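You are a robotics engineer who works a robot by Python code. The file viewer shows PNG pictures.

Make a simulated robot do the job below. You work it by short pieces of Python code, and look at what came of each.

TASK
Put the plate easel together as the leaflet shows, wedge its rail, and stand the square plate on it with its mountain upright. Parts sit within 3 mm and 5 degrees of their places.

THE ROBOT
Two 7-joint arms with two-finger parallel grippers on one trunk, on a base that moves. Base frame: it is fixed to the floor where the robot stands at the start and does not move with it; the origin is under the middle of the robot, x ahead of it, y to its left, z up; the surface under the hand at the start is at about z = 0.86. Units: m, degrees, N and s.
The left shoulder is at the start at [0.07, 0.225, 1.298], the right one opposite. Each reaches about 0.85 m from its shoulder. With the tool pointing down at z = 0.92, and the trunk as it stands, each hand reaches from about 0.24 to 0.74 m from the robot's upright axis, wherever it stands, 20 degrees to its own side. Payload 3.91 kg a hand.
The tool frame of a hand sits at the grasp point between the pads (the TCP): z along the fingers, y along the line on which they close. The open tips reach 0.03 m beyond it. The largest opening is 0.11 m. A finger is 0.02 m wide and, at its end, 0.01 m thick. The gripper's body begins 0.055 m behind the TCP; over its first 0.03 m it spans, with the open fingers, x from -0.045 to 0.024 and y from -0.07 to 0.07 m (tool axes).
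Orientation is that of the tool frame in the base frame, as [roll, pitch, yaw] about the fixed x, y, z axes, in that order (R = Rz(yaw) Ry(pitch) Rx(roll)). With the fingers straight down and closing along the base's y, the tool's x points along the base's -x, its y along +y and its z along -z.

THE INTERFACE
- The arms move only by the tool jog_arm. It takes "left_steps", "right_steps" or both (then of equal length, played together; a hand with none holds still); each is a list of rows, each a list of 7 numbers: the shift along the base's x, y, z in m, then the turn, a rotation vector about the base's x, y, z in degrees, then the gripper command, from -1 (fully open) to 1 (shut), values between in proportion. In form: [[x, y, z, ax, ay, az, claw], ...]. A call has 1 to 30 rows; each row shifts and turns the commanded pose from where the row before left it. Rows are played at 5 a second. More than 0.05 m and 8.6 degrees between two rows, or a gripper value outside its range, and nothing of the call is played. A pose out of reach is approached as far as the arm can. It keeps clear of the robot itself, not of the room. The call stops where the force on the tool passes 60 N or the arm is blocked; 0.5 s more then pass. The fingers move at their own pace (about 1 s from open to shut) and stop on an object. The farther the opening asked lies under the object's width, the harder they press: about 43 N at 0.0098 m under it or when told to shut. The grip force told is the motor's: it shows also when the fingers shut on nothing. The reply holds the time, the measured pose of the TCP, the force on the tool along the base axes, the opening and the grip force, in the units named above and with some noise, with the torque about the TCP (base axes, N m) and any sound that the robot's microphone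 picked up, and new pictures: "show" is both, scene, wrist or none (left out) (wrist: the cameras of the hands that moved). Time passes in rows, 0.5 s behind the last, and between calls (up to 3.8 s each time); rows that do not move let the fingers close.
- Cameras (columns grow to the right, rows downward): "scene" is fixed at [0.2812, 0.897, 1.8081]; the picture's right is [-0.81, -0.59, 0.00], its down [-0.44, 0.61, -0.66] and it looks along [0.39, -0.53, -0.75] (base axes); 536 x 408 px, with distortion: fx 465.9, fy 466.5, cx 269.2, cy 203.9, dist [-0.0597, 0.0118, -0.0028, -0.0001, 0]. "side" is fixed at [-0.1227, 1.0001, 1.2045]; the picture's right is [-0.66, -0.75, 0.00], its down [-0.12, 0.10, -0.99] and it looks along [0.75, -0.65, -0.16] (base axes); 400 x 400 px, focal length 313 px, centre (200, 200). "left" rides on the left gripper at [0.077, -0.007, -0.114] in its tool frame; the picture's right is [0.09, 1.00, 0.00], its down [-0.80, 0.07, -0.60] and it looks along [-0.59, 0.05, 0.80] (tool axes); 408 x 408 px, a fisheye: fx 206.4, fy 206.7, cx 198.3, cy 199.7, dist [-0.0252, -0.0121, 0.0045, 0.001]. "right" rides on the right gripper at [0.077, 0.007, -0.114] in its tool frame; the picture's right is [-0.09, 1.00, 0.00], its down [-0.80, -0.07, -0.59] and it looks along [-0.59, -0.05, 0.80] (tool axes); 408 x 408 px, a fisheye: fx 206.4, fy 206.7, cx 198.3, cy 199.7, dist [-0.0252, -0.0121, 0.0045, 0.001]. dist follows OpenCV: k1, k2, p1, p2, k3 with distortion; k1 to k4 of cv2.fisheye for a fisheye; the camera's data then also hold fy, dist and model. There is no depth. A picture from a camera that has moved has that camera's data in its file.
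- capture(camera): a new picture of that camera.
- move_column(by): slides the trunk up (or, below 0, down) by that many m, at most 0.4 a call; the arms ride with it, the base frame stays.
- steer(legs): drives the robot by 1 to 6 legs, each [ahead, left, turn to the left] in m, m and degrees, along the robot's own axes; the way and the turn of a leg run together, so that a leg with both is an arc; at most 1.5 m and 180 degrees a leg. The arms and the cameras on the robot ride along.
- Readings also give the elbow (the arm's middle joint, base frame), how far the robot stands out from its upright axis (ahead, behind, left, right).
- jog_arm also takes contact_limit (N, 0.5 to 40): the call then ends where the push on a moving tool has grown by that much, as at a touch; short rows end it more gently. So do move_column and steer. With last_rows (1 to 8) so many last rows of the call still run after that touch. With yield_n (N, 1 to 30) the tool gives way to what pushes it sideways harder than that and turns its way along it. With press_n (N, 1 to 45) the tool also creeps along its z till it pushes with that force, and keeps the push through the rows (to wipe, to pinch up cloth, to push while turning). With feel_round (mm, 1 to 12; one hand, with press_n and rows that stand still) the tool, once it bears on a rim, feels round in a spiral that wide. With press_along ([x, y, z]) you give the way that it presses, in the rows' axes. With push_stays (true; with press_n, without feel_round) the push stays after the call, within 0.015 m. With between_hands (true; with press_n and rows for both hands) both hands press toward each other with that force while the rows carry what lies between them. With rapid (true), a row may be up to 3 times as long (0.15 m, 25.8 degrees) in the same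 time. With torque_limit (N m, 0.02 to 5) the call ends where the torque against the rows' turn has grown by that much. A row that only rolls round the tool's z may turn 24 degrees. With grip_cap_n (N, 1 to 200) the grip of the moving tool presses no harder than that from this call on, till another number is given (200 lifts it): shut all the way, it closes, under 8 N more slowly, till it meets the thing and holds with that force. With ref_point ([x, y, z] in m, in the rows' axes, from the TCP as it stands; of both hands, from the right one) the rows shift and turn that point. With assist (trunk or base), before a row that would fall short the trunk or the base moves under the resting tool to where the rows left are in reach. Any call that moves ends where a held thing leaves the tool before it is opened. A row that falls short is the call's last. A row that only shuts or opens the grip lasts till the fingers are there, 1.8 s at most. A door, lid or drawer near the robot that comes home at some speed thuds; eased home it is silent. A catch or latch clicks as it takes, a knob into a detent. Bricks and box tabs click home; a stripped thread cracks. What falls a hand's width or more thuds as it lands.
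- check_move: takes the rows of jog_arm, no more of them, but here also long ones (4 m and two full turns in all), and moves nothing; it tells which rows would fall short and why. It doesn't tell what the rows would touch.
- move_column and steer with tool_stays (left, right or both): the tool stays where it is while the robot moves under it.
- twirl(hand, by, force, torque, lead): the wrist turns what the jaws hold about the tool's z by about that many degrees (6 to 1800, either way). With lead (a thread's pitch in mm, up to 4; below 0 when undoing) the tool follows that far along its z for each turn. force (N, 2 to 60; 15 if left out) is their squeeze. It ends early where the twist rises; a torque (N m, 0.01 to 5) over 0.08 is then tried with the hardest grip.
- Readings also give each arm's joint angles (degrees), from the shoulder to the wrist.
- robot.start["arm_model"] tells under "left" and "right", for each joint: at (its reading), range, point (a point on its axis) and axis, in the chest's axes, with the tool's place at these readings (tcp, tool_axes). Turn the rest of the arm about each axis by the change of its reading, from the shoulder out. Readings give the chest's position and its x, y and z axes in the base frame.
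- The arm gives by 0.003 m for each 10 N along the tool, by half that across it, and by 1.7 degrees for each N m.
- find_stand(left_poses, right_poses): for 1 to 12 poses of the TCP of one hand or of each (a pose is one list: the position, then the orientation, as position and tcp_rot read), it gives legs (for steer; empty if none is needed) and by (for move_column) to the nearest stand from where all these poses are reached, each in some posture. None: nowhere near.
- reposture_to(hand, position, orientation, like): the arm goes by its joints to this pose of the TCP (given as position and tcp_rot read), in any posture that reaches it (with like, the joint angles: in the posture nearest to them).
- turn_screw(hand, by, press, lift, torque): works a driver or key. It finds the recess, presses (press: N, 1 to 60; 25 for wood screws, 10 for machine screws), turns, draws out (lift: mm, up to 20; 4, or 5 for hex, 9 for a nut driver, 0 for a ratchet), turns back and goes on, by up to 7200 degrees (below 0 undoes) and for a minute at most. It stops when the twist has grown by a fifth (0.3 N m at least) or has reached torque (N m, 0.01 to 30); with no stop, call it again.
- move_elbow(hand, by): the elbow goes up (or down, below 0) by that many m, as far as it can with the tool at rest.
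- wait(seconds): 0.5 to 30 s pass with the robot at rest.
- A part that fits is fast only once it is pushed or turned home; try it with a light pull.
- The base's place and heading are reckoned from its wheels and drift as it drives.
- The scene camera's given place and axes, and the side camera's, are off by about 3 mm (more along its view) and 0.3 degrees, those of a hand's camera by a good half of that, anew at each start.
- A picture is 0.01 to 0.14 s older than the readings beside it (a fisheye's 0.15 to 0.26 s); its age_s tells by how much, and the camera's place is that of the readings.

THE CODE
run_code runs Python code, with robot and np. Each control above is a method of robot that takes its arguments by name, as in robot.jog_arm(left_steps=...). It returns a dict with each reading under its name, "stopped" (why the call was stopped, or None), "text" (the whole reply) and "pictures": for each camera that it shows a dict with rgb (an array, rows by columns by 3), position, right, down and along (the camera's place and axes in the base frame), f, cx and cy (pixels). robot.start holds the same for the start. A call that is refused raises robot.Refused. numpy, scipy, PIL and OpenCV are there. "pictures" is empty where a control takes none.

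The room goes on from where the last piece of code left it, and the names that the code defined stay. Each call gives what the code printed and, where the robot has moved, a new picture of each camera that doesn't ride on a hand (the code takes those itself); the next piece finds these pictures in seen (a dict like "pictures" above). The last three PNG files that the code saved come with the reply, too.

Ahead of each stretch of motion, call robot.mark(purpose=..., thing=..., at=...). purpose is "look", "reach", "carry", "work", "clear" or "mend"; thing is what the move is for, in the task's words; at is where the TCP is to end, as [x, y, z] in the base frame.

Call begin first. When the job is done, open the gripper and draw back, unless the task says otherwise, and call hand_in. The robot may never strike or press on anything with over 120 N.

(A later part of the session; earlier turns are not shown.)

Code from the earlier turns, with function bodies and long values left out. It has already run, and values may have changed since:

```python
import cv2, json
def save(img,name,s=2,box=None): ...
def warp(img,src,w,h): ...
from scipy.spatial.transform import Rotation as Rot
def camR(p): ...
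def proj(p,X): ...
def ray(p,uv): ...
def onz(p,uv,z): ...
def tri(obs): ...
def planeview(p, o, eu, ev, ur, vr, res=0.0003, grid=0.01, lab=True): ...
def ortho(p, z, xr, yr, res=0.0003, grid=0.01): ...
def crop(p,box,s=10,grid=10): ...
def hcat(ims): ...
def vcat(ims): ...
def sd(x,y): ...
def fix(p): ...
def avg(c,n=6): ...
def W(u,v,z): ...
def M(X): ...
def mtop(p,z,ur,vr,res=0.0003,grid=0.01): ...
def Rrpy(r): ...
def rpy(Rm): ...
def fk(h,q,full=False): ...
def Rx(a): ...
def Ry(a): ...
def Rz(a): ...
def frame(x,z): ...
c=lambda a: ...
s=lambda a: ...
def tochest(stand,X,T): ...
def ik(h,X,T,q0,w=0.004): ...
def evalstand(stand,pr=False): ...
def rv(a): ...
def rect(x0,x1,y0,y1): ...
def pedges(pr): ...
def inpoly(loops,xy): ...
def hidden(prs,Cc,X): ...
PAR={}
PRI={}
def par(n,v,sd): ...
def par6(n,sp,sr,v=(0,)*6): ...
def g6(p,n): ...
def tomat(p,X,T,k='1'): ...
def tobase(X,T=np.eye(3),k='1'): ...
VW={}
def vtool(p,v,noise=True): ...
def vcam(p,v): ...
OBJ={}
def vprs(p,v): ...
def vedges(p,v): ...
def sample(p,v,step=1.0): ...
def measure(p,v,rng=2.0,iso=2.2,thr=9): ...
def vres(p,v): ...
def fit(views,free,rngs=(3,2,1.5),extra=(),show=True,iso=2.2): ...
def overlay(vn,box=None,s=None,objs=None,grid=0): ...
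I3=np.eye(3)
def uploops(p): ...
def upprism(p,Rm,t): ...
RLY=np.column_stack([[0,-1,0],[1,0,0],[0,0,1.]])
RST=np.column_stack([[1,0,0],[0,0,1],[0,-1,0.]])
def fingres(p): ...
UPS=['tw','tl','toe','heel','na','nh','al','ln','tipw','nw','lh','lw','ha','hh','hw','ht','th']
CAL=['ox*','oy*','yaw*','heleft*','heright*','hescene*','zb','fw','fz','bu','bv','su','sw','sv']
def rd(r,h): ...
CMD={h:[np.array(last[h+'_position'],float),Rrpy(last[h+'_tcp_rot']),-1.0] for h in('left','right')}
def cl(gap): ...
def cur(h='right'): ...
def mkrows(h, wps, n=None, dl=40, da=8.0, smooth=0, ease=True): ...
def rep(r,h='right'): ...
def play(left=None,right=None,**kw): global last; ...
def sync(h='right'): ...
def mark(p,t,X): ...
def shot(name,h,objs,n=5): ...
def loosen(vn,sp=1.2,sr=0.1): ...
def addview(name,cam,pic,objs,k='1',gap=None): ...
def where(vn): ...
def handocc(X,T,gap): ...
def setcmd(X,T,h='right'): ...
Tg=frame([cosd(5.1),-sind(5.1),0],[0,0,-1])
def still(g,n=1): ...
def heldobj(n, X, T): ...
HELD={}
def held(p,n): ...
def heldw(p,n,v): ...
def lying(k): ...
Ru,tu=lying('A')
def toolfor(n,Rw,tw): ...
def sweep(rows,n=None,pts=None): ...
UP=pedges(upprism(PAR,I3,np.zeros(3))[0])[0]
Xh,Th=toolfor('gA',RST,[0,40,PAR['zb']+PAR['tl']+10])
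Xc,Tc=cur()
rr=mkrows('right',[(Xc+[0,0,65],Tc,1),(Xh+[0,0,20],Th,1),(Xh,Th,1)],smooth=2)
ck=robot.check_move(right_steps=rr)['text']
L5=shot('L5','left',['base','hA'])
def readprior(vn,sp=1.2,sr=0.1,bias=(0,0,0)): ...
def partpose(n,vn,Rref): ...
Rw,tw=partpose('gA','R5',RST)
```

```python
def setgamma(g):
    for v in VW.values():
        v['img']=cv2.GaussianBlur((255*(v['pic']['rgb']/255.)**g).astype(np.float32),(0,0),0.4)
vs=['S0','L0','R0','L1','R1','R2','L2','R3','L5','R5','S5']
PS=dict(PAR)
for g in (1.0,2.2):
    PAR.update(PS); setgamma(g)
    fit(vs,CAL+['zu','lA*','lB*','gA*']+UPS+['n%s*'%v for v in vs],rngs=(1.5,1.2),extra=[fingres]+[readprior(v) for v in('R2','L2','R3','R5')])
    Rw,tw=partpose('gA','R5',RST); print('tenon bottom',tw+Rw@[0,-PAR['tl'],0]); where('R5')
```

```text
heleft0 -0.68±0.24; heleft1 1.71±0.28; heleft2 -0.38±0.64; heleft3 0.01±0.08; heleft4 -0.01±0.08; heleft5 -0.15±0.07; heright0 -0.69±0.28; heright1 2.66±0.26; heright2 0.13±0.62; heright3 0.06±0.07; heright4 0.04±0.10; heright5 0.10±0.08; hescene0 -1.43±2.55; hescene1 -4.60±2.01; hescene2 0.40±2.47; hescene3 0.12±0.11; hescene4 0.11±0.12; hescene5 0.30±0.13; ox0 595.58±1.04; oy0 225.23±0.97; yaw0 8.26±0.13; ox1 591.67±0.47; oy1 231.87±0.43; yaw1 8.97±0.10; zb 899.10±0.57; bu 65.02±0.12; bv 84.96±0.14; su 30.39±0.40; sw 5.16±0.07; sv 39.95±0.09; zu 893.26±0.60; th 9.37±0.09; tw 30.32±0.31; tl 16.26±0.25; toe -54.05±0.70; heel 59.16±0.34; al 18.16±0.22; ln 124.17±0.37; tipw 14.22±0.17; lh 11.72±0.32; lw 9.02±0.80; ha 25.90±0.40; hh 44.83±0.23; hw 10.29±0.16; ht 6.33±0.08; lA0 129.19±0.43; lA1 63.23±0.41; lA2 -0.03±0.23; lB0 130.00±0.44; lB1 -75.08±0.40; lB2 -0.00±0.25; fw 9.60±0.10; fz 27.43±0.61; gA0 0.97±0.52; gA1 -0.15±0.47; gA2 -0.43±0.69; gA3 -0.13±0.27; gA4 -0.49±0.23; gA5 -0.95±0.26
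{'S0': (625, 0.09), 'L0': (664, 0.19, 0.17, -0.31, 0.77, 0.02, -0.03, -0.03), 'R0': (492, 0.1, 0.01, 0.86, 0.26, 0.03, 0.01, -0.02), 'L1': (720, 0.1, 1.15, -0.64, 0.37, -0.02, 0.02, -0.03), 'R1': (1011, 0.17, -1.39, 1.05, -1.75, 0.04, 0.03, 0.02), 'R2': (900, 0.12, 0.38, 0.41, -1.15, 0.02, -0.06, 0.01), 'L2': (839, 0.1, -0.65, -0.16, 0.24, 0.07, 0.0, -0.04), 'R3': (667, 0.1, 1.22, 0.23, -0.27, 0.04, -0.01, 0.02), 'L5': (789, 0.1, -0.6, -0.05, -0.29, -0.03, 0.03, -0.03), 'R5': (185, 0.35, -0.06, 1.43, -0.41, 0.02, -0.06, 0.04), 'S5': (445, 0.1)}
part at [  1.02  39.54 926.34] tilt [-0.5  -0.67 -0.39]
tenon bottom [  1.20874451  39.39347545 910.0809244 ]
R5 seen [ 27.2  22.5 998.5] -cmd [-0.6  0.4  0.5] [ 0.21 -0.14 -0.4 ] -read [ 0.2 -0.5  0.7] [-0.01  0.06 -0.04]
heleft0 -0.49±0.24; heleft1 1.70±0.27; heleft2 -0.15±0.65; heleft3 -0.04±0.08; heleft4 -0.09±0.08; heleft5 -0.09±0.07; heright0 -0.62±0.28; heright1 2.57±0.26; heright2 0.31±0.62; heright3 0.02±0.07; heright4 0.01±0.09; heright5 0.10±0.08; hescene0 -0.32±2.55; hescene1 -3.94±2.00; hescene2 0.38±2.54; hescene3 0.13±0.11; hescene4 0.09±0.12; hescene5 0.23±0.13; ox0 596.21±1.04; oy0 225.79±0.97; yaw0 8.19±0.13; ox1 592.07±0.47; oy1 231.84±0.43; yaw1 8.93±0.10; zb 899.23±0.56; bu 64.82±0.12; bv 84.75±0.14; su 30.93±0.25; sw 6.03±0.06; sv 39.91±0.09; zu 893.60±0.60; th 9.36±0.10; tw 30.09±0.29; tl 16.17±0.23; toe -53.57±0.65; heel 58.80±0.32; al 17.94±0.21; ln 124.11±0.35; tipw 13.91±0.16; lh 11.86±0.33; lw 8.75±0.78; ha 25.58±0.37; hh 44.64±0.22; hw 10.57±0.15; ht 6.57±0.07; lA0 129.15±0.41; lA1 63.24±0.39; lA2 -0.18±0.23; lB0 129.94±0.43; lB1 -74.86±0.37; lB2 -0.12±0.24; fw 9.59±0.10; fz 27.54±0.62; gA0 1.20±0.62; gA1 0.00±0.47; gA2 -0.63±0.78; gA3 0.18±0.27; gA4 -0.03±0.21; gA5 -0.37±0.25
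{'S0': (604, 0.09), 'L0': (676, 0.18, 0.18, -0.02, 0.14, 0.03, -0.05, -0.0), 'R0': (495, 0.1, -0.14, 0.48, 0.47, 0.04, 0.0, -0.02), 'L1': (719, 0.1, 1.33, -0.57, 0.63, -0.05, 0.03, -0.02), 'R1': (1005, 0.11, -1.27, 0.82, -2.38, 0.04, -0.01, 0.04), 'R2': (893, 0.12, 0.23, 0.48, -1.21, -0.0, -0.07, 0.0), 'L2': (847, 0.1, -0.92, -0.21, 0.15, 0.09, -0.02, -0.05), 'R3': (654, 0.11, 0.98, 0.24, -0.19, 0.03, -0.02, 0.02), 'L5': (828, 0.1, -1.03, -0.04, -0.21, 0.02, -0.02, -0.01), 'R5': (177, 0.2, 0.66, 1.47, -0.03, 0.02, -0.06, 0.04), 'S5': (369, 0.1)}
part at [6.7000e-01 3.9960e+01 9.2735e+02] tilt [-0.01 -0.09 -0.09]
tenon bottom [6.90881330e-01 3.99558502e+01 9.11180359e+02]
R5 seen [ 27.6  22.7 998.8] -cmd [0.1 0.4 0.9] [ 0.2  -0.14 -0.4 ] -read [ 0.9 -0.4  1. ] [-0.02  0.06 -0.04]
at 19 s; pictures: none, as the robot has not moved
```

```python
GAM=1.9; setgamma(GAM)
_add2=addview
def addview(name,cam,pic,objs,k='1',gap=None):
    _add2(name,cam,pic,objs,k,gap); VW[name]['img']=cv2.GaussianBlur((255*(pic['rgb']/255.)**GAM).astype(np.float32),(0,0),0.4)
fit(vs,CAL+['zu','lA*','lB*','gA*']+UPS+['n%s*'%v for v in vs],rngs=(1.2,),extra=[fingres]+[readprior(v) for v in('R2','L2','R3','R5')],show=False)
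Rw,tw=partpose('gA','R5',RST)
setcmd(*vtool(PAR,VW['R5']))
X1,T1=toolfor('gA',RST,[0,40,PAR['zb']+21]); X2,T2=toolfor('gA',RST,[0,40,PAR['zb']-1])
mark('carry','first upright into the left slot',X2)
rr=mkrows('right',[(X1,T1,1)],n=2)+[[0,0,-0.0022,0,0,0,1]]*10
r=play(right=rr,contact_limit=6); print(r['text'])
Xr,Tr_=rd(r,'right'); print('shoulder above base',Xr[2]+1-X2[2]-1)
```

```text
part at [6.9000e-01 3.9890e+01 9.2719e+02] tilt [-0.06 -0.2  -0.16]
right t 21.9 stop: None X [ 27.1  23.2 970.2] dX [0.  0.5 0.5] dR [ 0.02 -0.16 -0.22] F [-1.  -0.6  2.1] Tq [0.05 0.19 0.08] gap 0.0485 42.2 q [61.3, 55.9, -120.4, 98.7, 43.1, 22.8, -109.2] chest 1.2964
   right joints allow a turn about the tool's z of [300.0, -70.0]
t: 21.9
left_position: [0.4339, 0.3099, 1.0756]
left_tcp_rot: [179.9, 55.0, 159.2]
left_contact_force: [0.4, -0.8, -0.5]
left_torque: [0.02, -0.01, -0.02]
left_finger_gap: 0.1099
left_finger_force: 0.0
left_joint angles: [-1.9, 40.6, -6.6, 144.2, -67.5, -25.3, 67.0]
left_elbow: [-0.0087, 0.4244, 1.0653]
right_position: [0.6152, 0.259, 0.9702]
right_tcp_rot: [-89.2, -84.6, 7.8]
right_contact_force: [-0.9, -0.7, 2.1]
right_torque: [0.02, 0.2, 0.08]
right_finger_gap: 0.0485
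right_finger_force: 42.2
right_joint angles: [61.3, 55.9, -120.4, 98.7, 43.1, 22.8, -109.2]
right_elbow: [0.6453, -0.186, 1.201]
right joints allow a turn about the tool's z of: [300.0, -70.0]
trunk travel left (down, up): [-0.793, 0.147]
robot x, y, heading: [0.1836, 0.0411, 37.8]
stands out: [0.52, 0.265, 0.495, 0.541]
chest position: [0.1867, 0.0449, 1.2964]
chest axes: [[0.7903, 0.6128, -0.0026], [-0.6128, 0.7903, 0.0002], [0.0022, 0.0014, 1.0]]
shoulder above base 0.45185239325064686
at 22 s; pictures: scene, side
```

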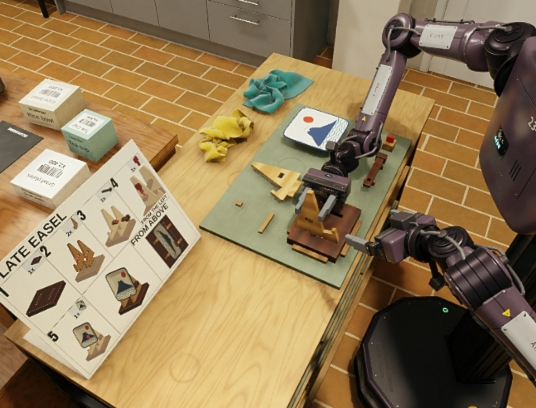

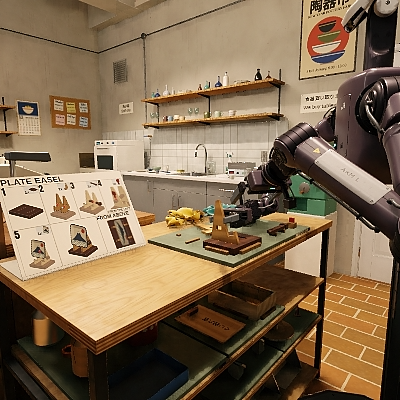

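```python
Xc,Tc=cur(); mark('work','first upright, pressed home',Xc-[0,0,2])
r=play(right=mkrows('right',[(Xc-[0,0,2],Ry(0.2)@Tc,1)],n=2)+still(1,2))
for k,v_ in(('A',40),('B',-40)):
    par6('s'+k,2,2); OBJ['st'+k]=lambda p,v,k=k,v_=v_:upprism(p,rv(g6(p,'s'+k)[3:])@RST,np.array([0,v_,p['zb']])+g6(p,'s'+k)[:3])
def look(i,objs,robjs=None):
    shot('R%d'%i,'right',robjs or objs)
    for c_,h in(('L','left'),('S','scene')):
        shot(c_+str(i),h,objs+['~rh']); VW[c_+str(i)]['with']='R%d'%i
    return ['R%d'%i,'L%d'%i,'S%d'%i]
v_=look(6,['base','stA'],['stA'])
fit(v_,['nL6*','nR6*','sA*'],rngs=(3,2,1.2),extra=[readprior('R6')])
hcat([overlay('L6',(170,50,235,170),9),overlay('S6',(280,170,345,262),9)]).save('a.png')
```

```text
right t 22.8 stop: None X [ 27.2  22.9 970.1] dX [0.1 0.2 2.4] dR [ 0.28 -0.37  0.07] F [-0.4 -1.5  6.7] Tq [0.06 0.22 0.02] gap 0.0484 42.1 q [61.0, 55.7, -120.2, 98.4, 43.4, 23.0, -109.1] chest 1.2967
   left_mean force [-0.11, 0.03, 0.47]
   right_mean force [-0.91, -1.27, 6.52]
   right joints allow a turn about the tool's z of [300.0, -70.0]
sA0 0.68±0.42; sA1 1.08±0.31; sA2 1.32±0.47; sA3 0.14±0.23; sA4 0.10±0.14; sA5 -0.15±0.23
{'R6': (148, 0.22, 0.41, -0.17, -0.86, 0.05, -0.08, 0.07), 'L6': (654, 0.1, -1.34, -0.1, -0.46, -0.07, 0.02, 0.05), 'S6': (260, 0.1)}
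at 23 s; pictures: scene, side, a.png
```

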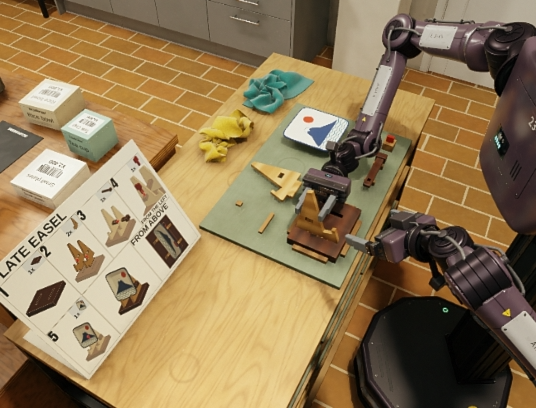

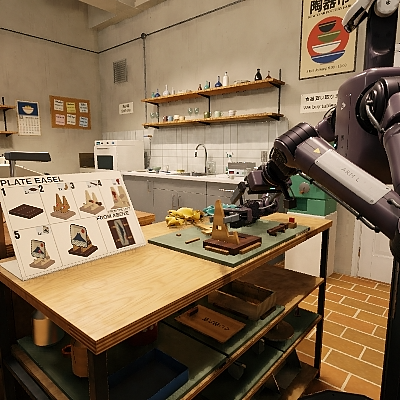

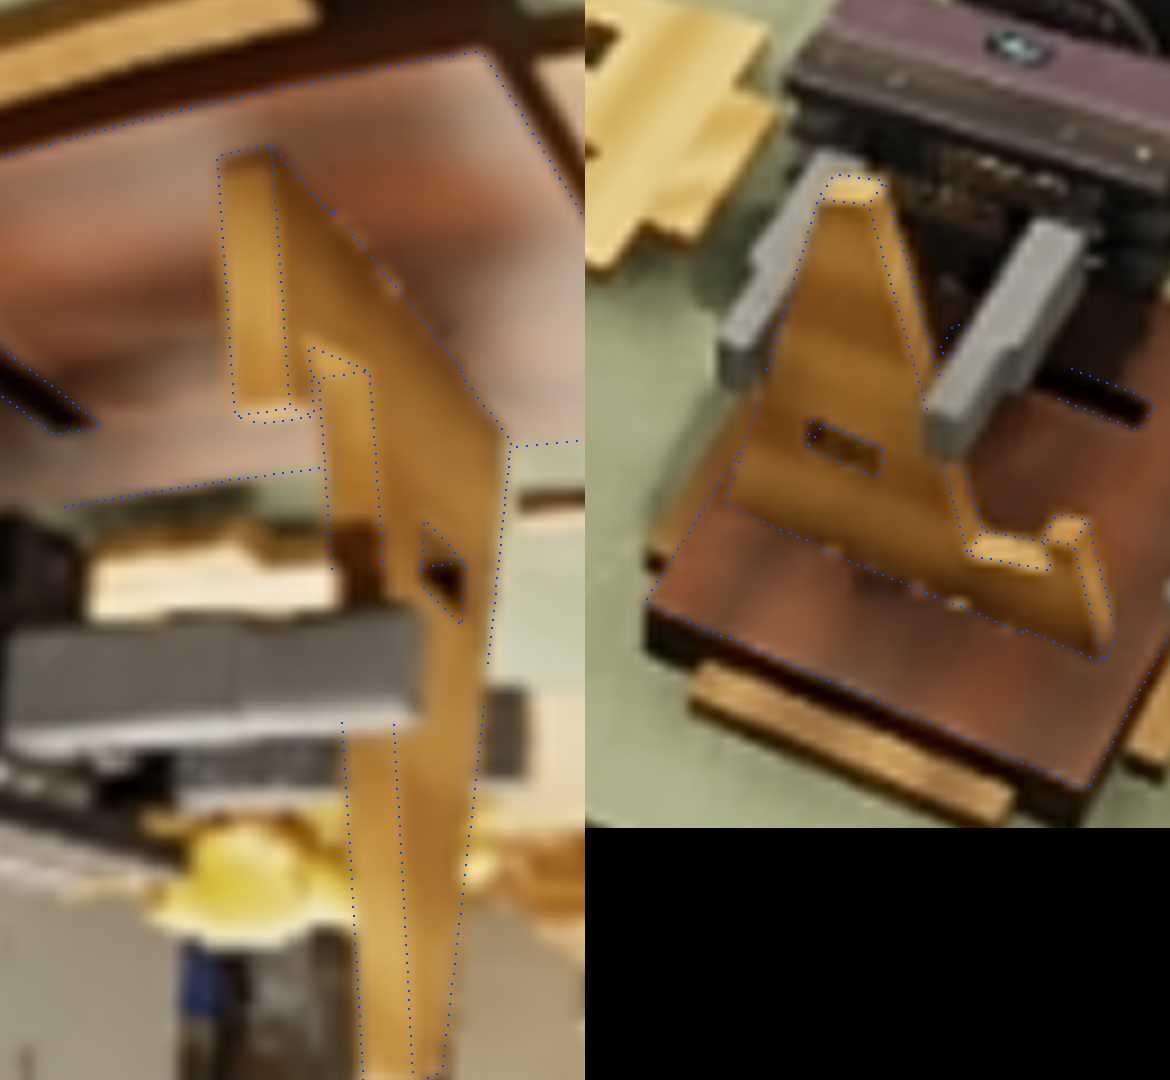

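```python
Xc,Tc=cur()
r=play(right=mkrows('right',[(Xc-[0,0,3.5],Ry(0.4)@Tc,1)],n=3)+still(1,2)); print([l for l in r['text'].split('\n') if 'sound' in l or 'click' in l])
```

```text
right t 24.0 stop: None X [ 27.3  22.9 969.9] dX [0.2 0.2 5.7] dR [ 0.63 -0.6  -0.05] F [-2.5 -2.5 16.6] Tq [0.07 0.07 0.  ] gap 0.0484 42.0 q [60.6, 55.3, -119.9, 97.7, 43.7, 23.4, -108.7] chest 1.2976
   left_mean force [-0.01, 0.17, -0.11]
   right_mean force [-1.73, -3.2, 15.86]
   right joints allow a turn about the tool's z of [300.0, -70.0]
[]
at 24 s; pictures: scene, side
```

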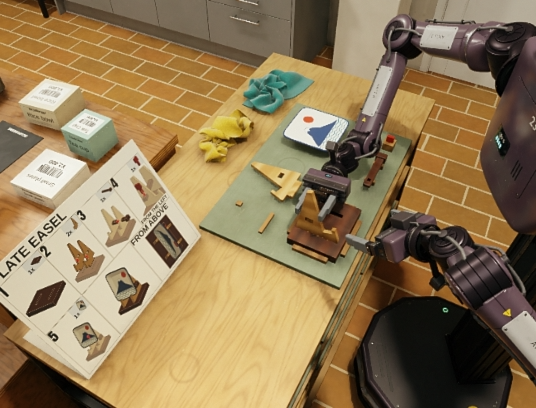

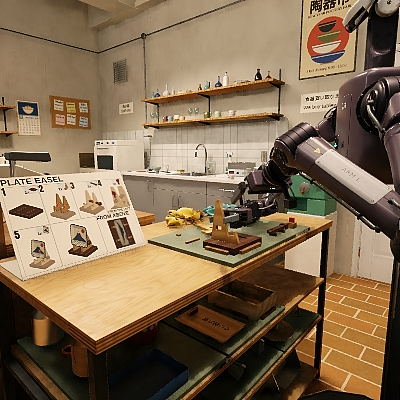

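```python
Xc,Tc=cur(); Tc=Ry(-0.5)@Tc; Xc=Xc+[0,0,5]
mark('clear','first upright',Xc+[0,-45,5])
r=play(right=mkrows('right',[(Xc,Tc,1)],n=1)+still(cl(74),1))
XgB=np.array([PAR['lB0']+72.5,PAR['lB1']-27.4,PAR['zu']+13.3])
rr=mkrows('right',[(Xc+[0,-50,6],Tc,cl(74)),(XgB+[-10,0,75],Tg,cl(72)),(XgB+[0,0,22],Tg,cl(68))],smooth=1.5)
par6('g0',1,1); HELD['g0']=(np.zeros(3),I3); TIPS=np.array([[x,y,30.] for x in(-10,10) for y in(-50,50)])
sweep(rr,'g0',TIPS); ck=robot.check_move(right_steps=rr)['text']; print(ck); assert 'every row' in ck
mark('reach','second upright',XgB)
r=play(right=rr)
R7=shot('R7','right',['lyB']); fit(['R7'],['nR7*'],rngs=(5,3,1.5),extra=[readprior('R7')]); where('R7')
L7=shot('L7','left',['base','stA']);S7=shot('S7','scene',['base','stA']); fit(['L7','S7'],['nL7*','sA*'],rngs=(3,2,1.2))
overlay('R7',(0,0,408,260),3).save('a.png'); hcat([overlay('L7',(170,50,235,170),9),overlay('S7',(280,170,345,262),9)]).save('b.png')
```

```text
right t 25.2 stop: None X [ 28.6  23.  970.1] dX [1.5 0.3 0.9] dR [-0.04 -0.16  0.09] F [-0.5  0.1 -0.3] Tq [ 0.02 -0.01  0.  ] gap 0.0742 0.2 q [61.0, 55.8, -120.2, 98.4, 43.0, 23.1, -109.1] chest 1.2961
   right joints allow a turn about the tool's z of [300.0, -70.0]
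[ 27.   4. 972.] low [ 76.  34. 957.] body [ 92. -96. 920.]
[ 30. -24. 975.] low [ 79.   4. 958.] body [ 93. -82. 923.]
[ 40. -33. 976.] low [ 89.  -9. 954.] body [ 95. -99. 924.]
[ 51. -38. 976.] low [100. -20. 949.] body [  96. -111.  926.]
[ 61. -43. 977.] low [109. -31. 944.] body [  97. -123.  929.]
[ 72. -48. 977.] low [118. -43. 940.] body [  98. -134.  934.]
[ 83. -53. 977.] low [126. -54. 937.] body [  98. -144.  940.]
[ 94. -58. 978.] low [133. -66. 935.] body [  99. -152.  947.]
[105. -62. 978.] low [140. -77. 933.] body [ 100. -159.  955.]
[115. -67. 979.] low [145. -88. 932.] body [ 102. -165.  964.]
[126. -72. 979.] low [151. -99. 932.] body [ 104. -169.  973.]
[137. -77. 980.] low [ 156. -109.  933.] body [ 107. -172.  984.]
[148. -82. 980.] low [ 160. -119.  935.] body [ 111. -174.  994.]
[159. -87. 981.] low [ 164. -128.  938.] body [ 117. -174. 1005.]
[169. -92. 981.] low [ 169. -136.  942.] body [ 123. -173. 1015.]
[180. -97. 981.] low [ 173. -144.  946.] body [ 131. -171. 1026.]
[ 191. -101.  976.] low [ 178. -150.  945.] body [ 140. -169. 1029.]
[ 199. -102.  948.] low [193. -52. 918.] body [ 160.  -29. 1003.]
[ 202. -102.  929.] low [197. -52. 899.] body [164. -29. 984.]
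every row is in reach
right t 29.4 stop: None X [ 202.6 -101.2  927.3] dX [ 0.2  1.1 -1.6] dR [0.13 0.29 0.26] F [ 0.6 -0.6 -0.2] Tq [-0.01 -0.04  0.  ] gap 0.0682 0.1 q [89.5, 38.6, -110.9, 69.8, -69.7, 7.0, -23.9] chest 1.297
   right joints allow a turn about the tool's z of [200.0, -160.0]

{'R7': (213, 0.2, -0.51, 2.18, 1.18, -0.06, -0.08, -0.02)}
R7 seen [ 201.4 -101.7  928.9] -cmd [-1.   0.6 -0. ] [0.19 0.39 0.25] -read [-1.2 -0.5  1.6] [ 0.06  0.1  -0.01]
sA0 1.12±0.65; sA1 0.57±0.41; sA2 0.33±0.58; sA3 0.25±0.27; sA4 0.13±0.45; sA5 0.03±0.24
{'L7': (810, 0.1, -1.13, 0.04, -0.7, -0.06, 0.02, 0.07), 'S7': (442, 0.1)}
at 29 s; pictures: scene, side, a.png, b.png
```

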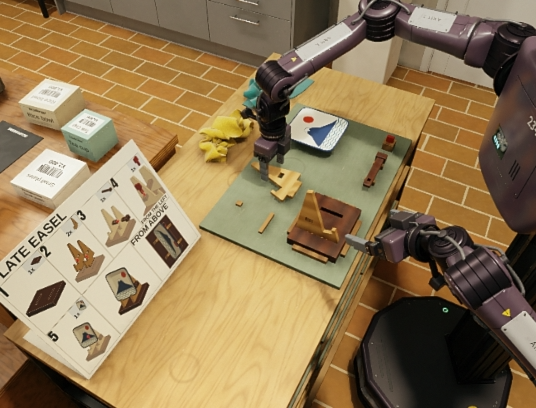

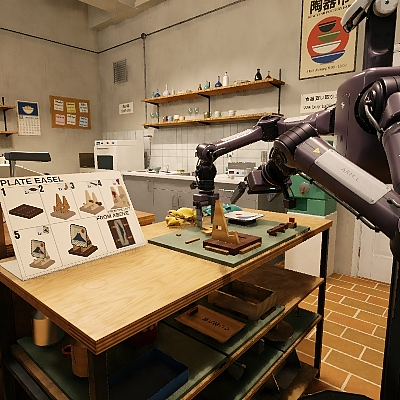

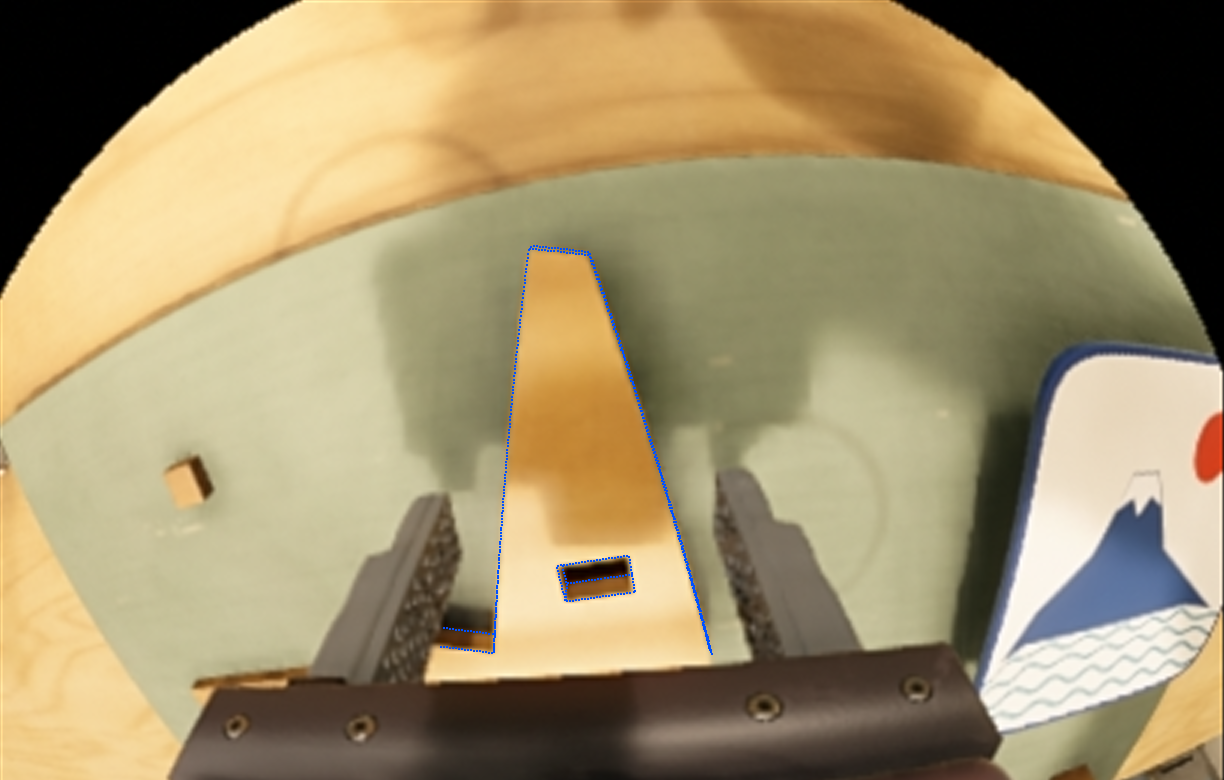

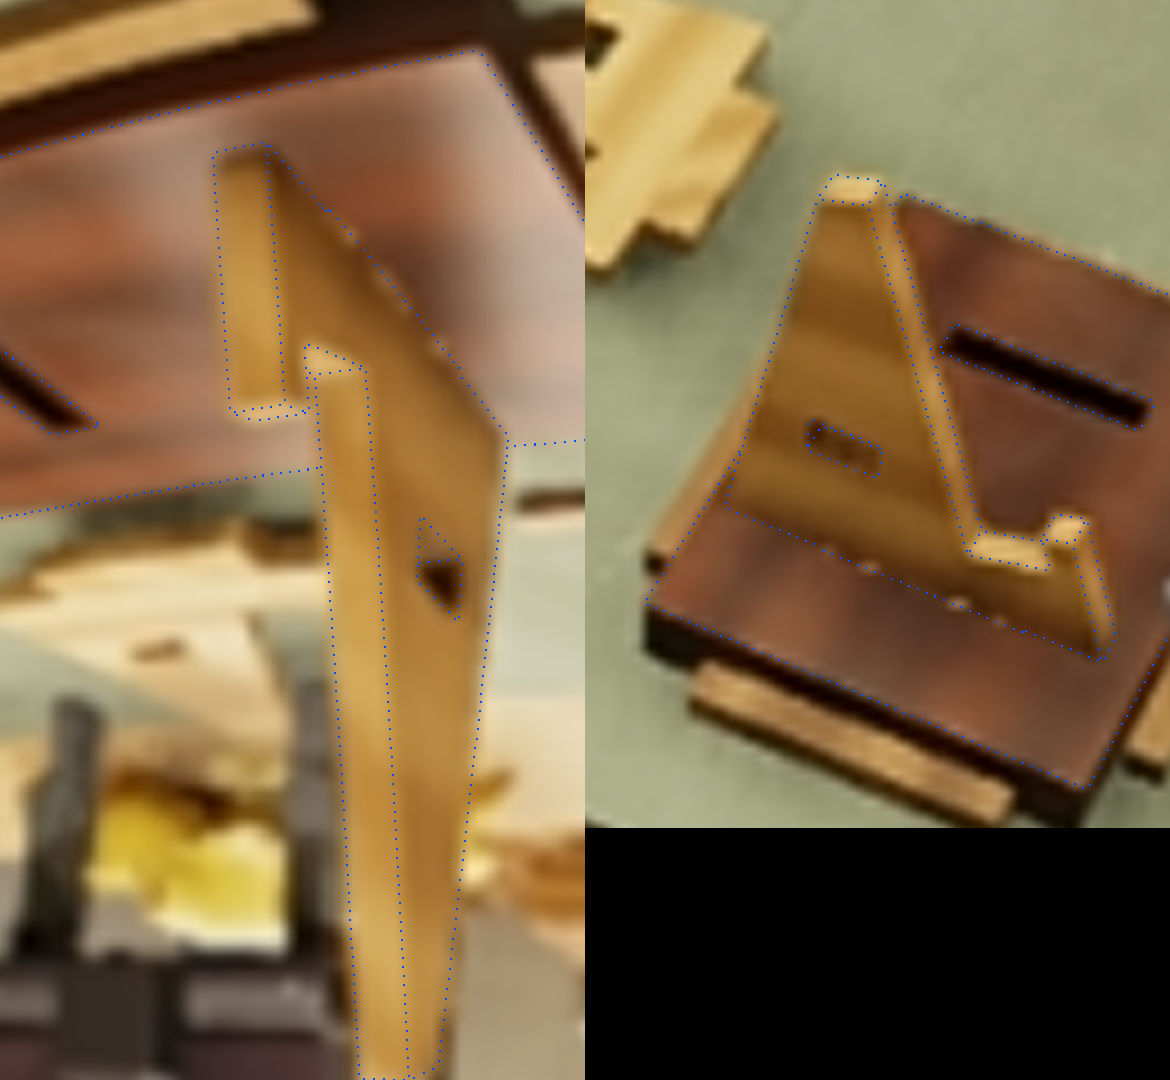

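```python
setcmd(*vtool(PAR,VW['R7']))
XgB=np.array([PAR['lB0']+72.3,PAR['lB1']-27.4,PAR['zu']+12.8])
r=play(right=mkrows('right',[(XgB,Tg,cl(62))],n=2)+still(cl(56),1)+still(1,1))
Xc,Tc=cur(); Ru,tu=lying('B'); heldobj('gB',Tc.T@(tu-Xc),Tc.T@Ru)
OBJ['hB']=lambda p,v:upprism(p,*heldw(p,'gB',v))
PRI['gB3']=(0,.3); PRI['gB4']=(0,.3)
R8=shot('R8','right',['hB']); fit(['R8'],['gB*'],rngs=(6,4,2,1.5))
assert 0.046<r['right_finger_gap']<0.051 and np.abs(g6(PAR,'gB')).max()<3
Xh,Th=toolfor('gB',RST,[0,-40,PAR['zb']+PAR['tl']+10])
rr=mkrows('right',[(Xc+[0,0,68],Tc,1),(Xh+[0,0,20],Th,1),(Xh,Th,1)],smooth=2)
ck=robot.check_move(right_steps=rr)['text']; print(ck); assert 'every row' in ck
mark('carry','second upright',Xh-[0,0,27])
r=play(right=rr+still(1,1))
PRI['gB3']=(0,1); PRI['gB4']=(0,1)
v_=look(9,['base','stA','hB'],['hB','stA'])
fit(v_,['nL9*','nR9*'],rngs=(3,2),extra=[readprior('R9')],show=False)
fit(v_+['L7','S7'],['nL9*','nR9*','gB*','sA*','nL7*'],rngs=(2,1.2),extra=[readprior('R9')])
where('R9'); Rw,tw=partpose('gB','R9',RST)
overlay('R9',(0,0,408,260),3).save('a.png'); hcat([overlay('L9',(135,50,235,180),8),overlay('S9',(280,150,360,262),8)]).save('b.png')
```

```text
right t 31.2 stop: None X [ 201.9 -100.5  905. ] dX [-0.3  1.8 -1.4] dR [-0.12 -0.19 -0.04] F [-0.9 -0.9  2.7] Tq [-0.01  0.   -0.02] gap 0.0479 43.1 q [86.9, 37.4, -111.2, 67.7, -67.4, 6.0, -23.9] chest 1.2986
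   left_mean force [-0.1, -0.05, 0.06]
   right_mean force [-0.25, -0.27, 2.06]
   right joints allow a turn about the tool's z of [210.0, -160.0]
gB0 -0.27±0.43; gB1 0.05±0.16; gB2 -0.16±0.55; gB3 0.02±0.29; gB4 -0.03±0.28; gB5 -0.25±0.11
{'R8': (185, 0.2)}
every row is in reach
right t 35.4 stop: None X [ 29.  -58.1 997. ] dX [ 1.7 -0.8 -1. ] dR [ 0.15 -0.08  0.07] F [ 0.1 -0.1 -0.8] Tq [ 0.02 -0.04  0.01] gap 0.0478 42.9 q [62.3, 72.0, -120.6, 107.0, 39.7, 32.3, -111.6] chest 1.2974
   right joints allow a turn about the tool's z of [290.0, -60.0]
sA0 1.20±0.49; sA1 0.54±0.30; sA2 0.23±0.42; sA3 0.25±0.20; sA4 0.12±0.35; sA5 0.01±0.17; gB0 0.47±0.48; gB1 0.31±0.19; gB2 -0.46±0.58; gB3 -0.05±0.32; gB4 -0.55±0.26; gB5 -0.43±0.18
{'R9': (154, 0.27, 1.06, 2.29, 0.92, 0.02, -0.03, -0.02), 'L9': (917, 0.1, -1.13, -0.15, -0.59, -0.04, 0.01, 0.05), 'S9': (386, 0.1), 'L7': (809, 0.1, -1.13, 0.05, -0.69, -0.06, 0.02, 0.07), 'S7': (442, 0.1)}
R9 seen [ 29.7 -58.1 997.7] -cmd [ 2.4 -0.8 -0.3] [ 0.13 -0.05  0.09] -read [ 0.6 -0.   0.7] [-0.02  0.03  0.01]
part at [  2.96 -41.59 925.54] tilt [-0.39 -0.23  0.06]
at 35 s; pictures: scene, side, a.png, b.png
```

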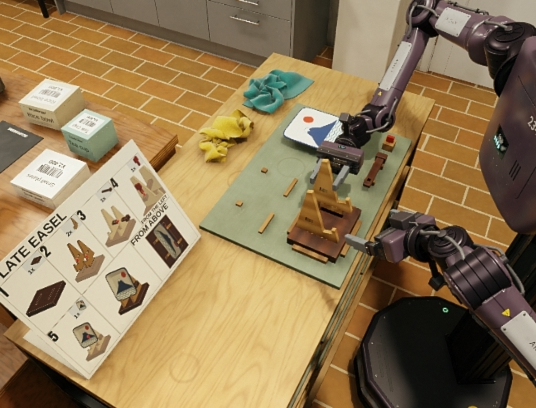

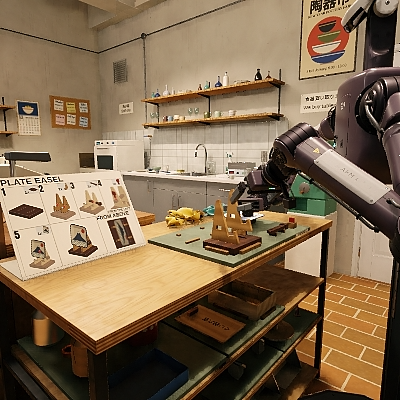

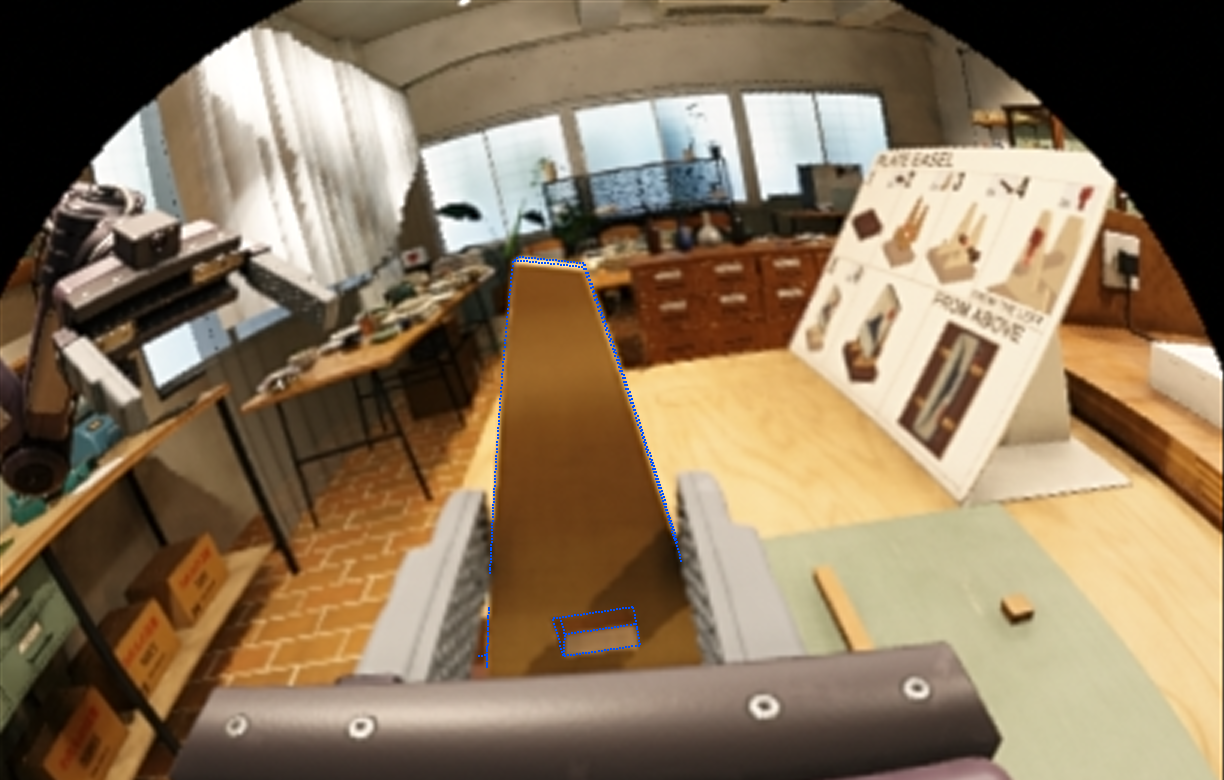

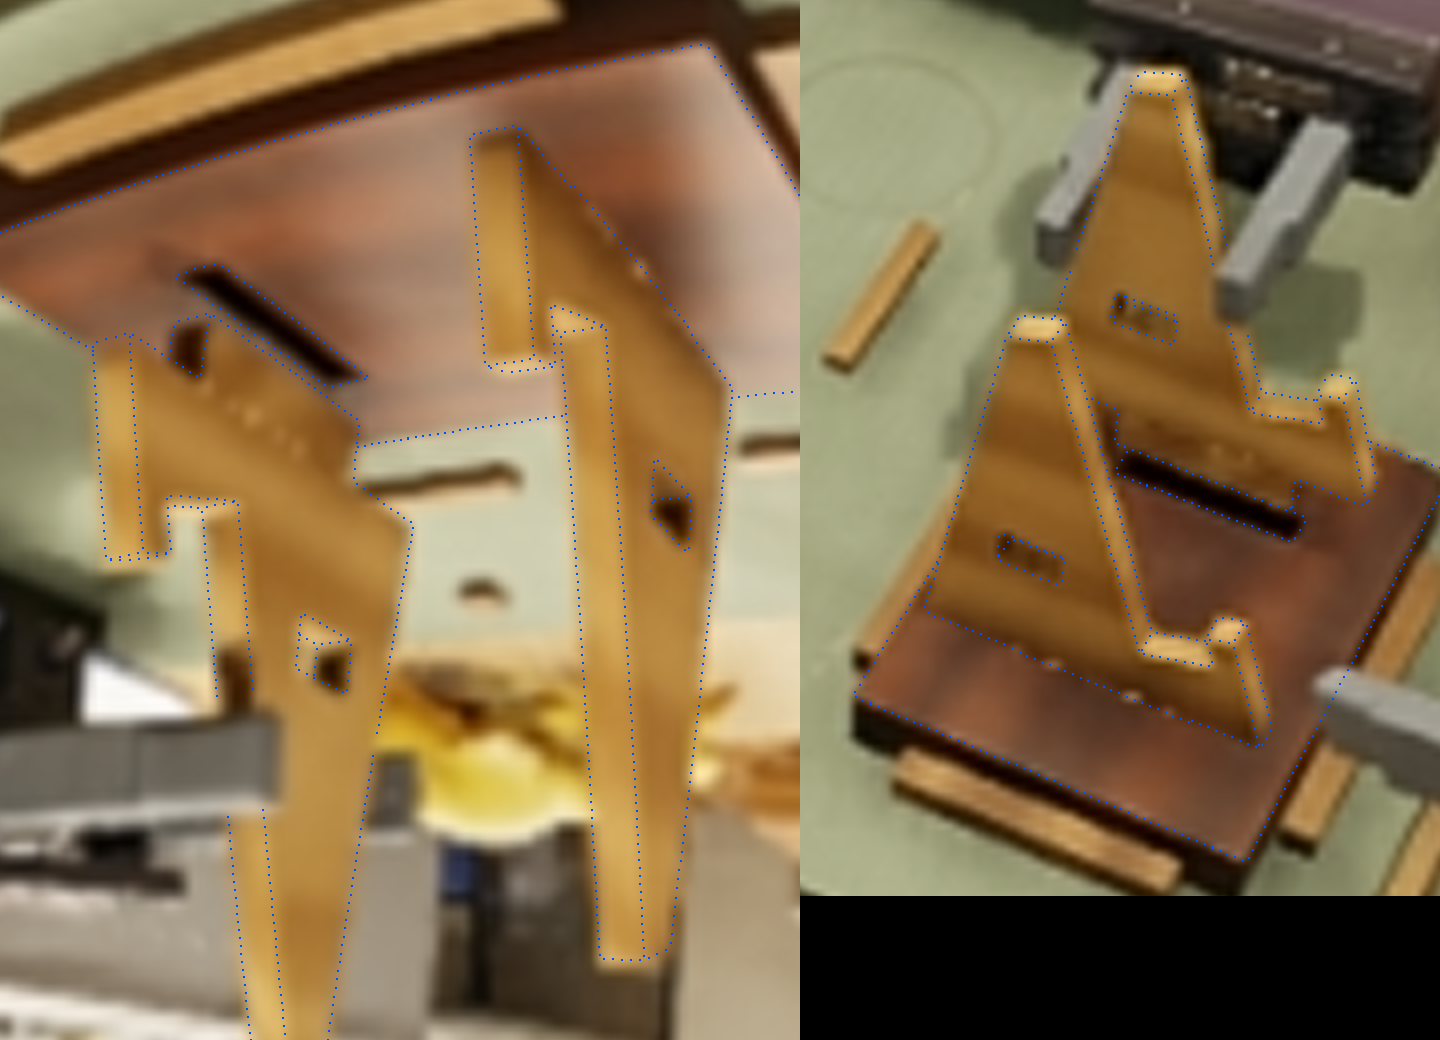

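```python
setcmd(*vtool(PAR,VW['R9']))
X1,T1=toolfor('gB',RST,[0.6,-39.8,PAR['zb']+21]); X2,T2=toolfor('gB',RST,[0.6,-39.8,PAR['zb']-1])
mark('carry','second upright into the right slot',X2)
rr=mkrows('right',[(X1,T1,1)],n=2)+[[0,0,-0.0022,0,0,0,1]]*10
r=play(right=rr,contact_limit=6)
Xr,Tr_=rd(r,'right'); print('short by',Xr[2]-X2[2])
if Xr[2]-X2[2]<2.5:
    Xc,Tc=cur(); mark('work','second upright, pressed home',X2)
    r=play(right=mkrows('right',[(Xc-[0,0,5],Ry(0.4)@Tc,1)],n=3)+still(1,2))
    v_=look(10,['base','stA','stB'],['stB'])
    fit(v_,['nL10*','nR10*','sB*'],rngs=(3,2,1.2),extra=[readprior('R10')])
    hcat([overlay('L10',(135,50,235,180),8),overlay('S10',(280,150,360,262),8)]).save('b.png')
```

```text
right t 38.6 stop: stopped in row 12 (right hand): the force on the tool changed by as much as was asked; the commanded pose now lies on the row's line, as far along as the tool got X [ 26.1 -56.4 971. ] dX [-1.5  0.4  0.9] dR [ 0.15 -0.1  -0.08] F [ 0.6 -0.4 -0.8] Tq [-0.03 -0.04 -0.01] gap 0.0478 42.3 q [57.6, 67.7, -119.8, 102.0, 44.1, 33.0, -110.9] chest 1.2973
   right joints allow a turn about the tool's z of [290.0, -70.0]
   stopped in row 12 (right hand) the force on the tool changed by as much as was asked; the commanded pose now lies on the row's line, as far along as the tool got
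short by 0.8978089560007447
right t 39.6 stop: None X [ 26.1 -56.  970.8] dX [0.1 0.4 4.8] dR [ 0.55 -0.4  -0.03] F [-0.4 -4.3 14. ] Tq [ 0.01 -0.04 -0.03] gap 0.0478 42.6 q [56.9, 67.0, -119.3, 101.1, 44.9, 33.3, -110.2] chest 1.2979
   left_mean force [-0.22, -0.2, 0.07]
   right_mean force [0.51, -3.59, 12.98]
   right joints allow a turn about the tool's z of [290.0, -70.0]
sB0 0.01±0.50; sB1 -0.01±0.46; sB2 -0.20±0.58; sB3 -0.50±0.27; sB4 -0.24±0.16; sB5 0.33±0.31
{'R10': (158, 0.2, 1.29, 2.2, 0.91, 0.01, -0.06, -0.06), 'L10': (879, 0.11, 0.49, -0.03, 0.01, -0.09, 0.03, 0.14), 'S10': (342, 0.1)}
at 40 s; pictures: scene, side, b.png
```

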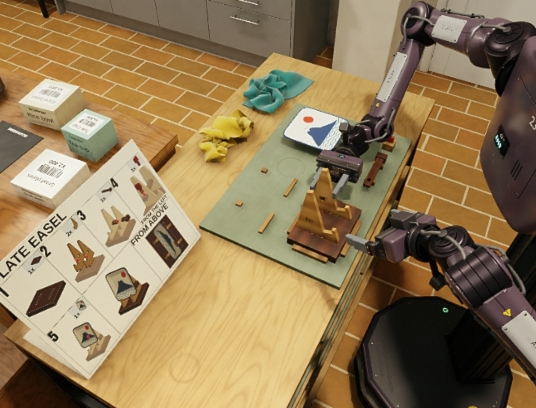

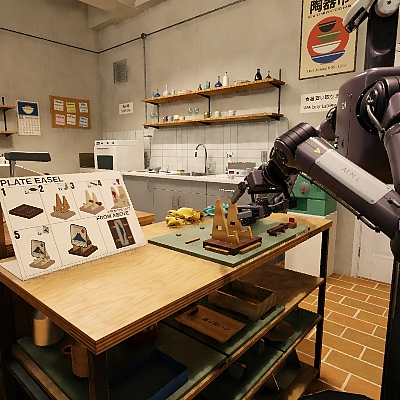

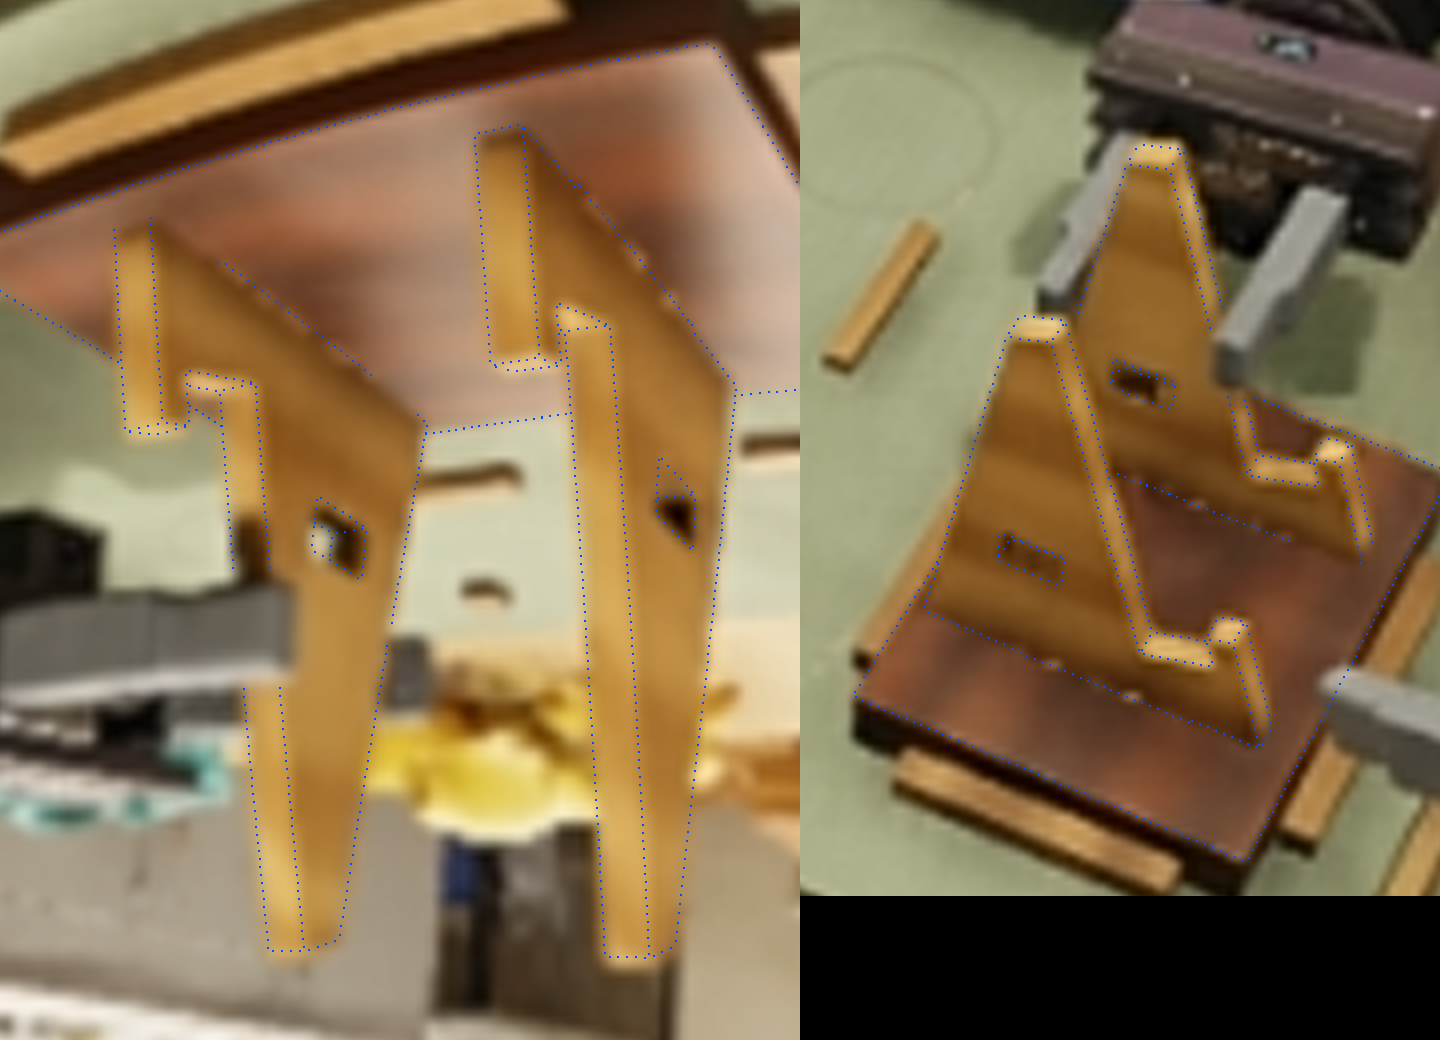

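```python
for n,v_,e in [('rw',10,1),('rt',6,1),('rl',114,3),('kw',15,1.5),('kt',10,2),('kl',20,2),('qa',88.5,2),('qb',99.5,2),('qw',3.8,1),
               ('lr0',-44.8,3),('lr1',-285,3),('lr2',897,4),('lr3',0,2)]: par(n,v_,e)
def railpr(p,Rm,t): return [([rect(-p['rw'],p['rw'],0,p['rl']),rect(-p['qw'],p['qw'],p['qa'],p['qb'])],-p['rt'],p['rt'],Rm,t),([rect(-p['kw'],p['kw'],-p['kl'],0)],-p['kt'],p['kt'],Rm,t)]
OBJ['lyR']=lambda p,v:railpr(p,Rz(p['lr3']),np.array([p['lr0'],p['lr1'],p['lr2']]))
RLS=['rw','rt','rl','kw','kt','kl','qa','qb','qw']
rv_=['S0','R0','L0','R1','L2']
for vn in rv_: VW[vn]['objs']=VW[vn]['objs']+['lyR']
fit(rv_,['lr*'],rngs=(3,2),iso=1.6)
fit(rv_,['lr*']+RLS,rngs=(1.5,1.2),iso=1.6)
vcat([hcat([overlay('R1',(75,5,155,45),10),overlay('L2',(50,80,115,130),9)]),hcat([overlay('R0',(220,125,295,165),10),overlay('S0',(355,145,395,195),9)])]).save('a.png')
```

```text
lr0 -44.59±0.24; lr1 -284.25±0.40; lr2 895.83±0.33; lr3 0.16±0.20
{'S0': (921, 0.1), 'R0': (721, 0.1), 'L0': (736, 0.1), 'R1': (1177, 0.1), 'L2': (970, 0.1)}
rw 9.97±0.15; rt 6.30±0.31; rl 114.24±0.95; kw 14.21±0.35; kt 10.99±0.63; kl 19.28±1.06; qa 89.01±1.85; qb 99.50±2.00; qw 3.94±0.93; lr0 -44.93±0.27; lr1 -284.45±0.86; lr2 895.78±0.44; lr3 -0.02±0.21
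{'S0': (810, 0.1), 'R0': (717, 0.1), 'L0': (748, 0.1), 'R1': (1154, 0.1), 'L2': (1017, 0.1)}
at 40 s; pictures: a.png
```

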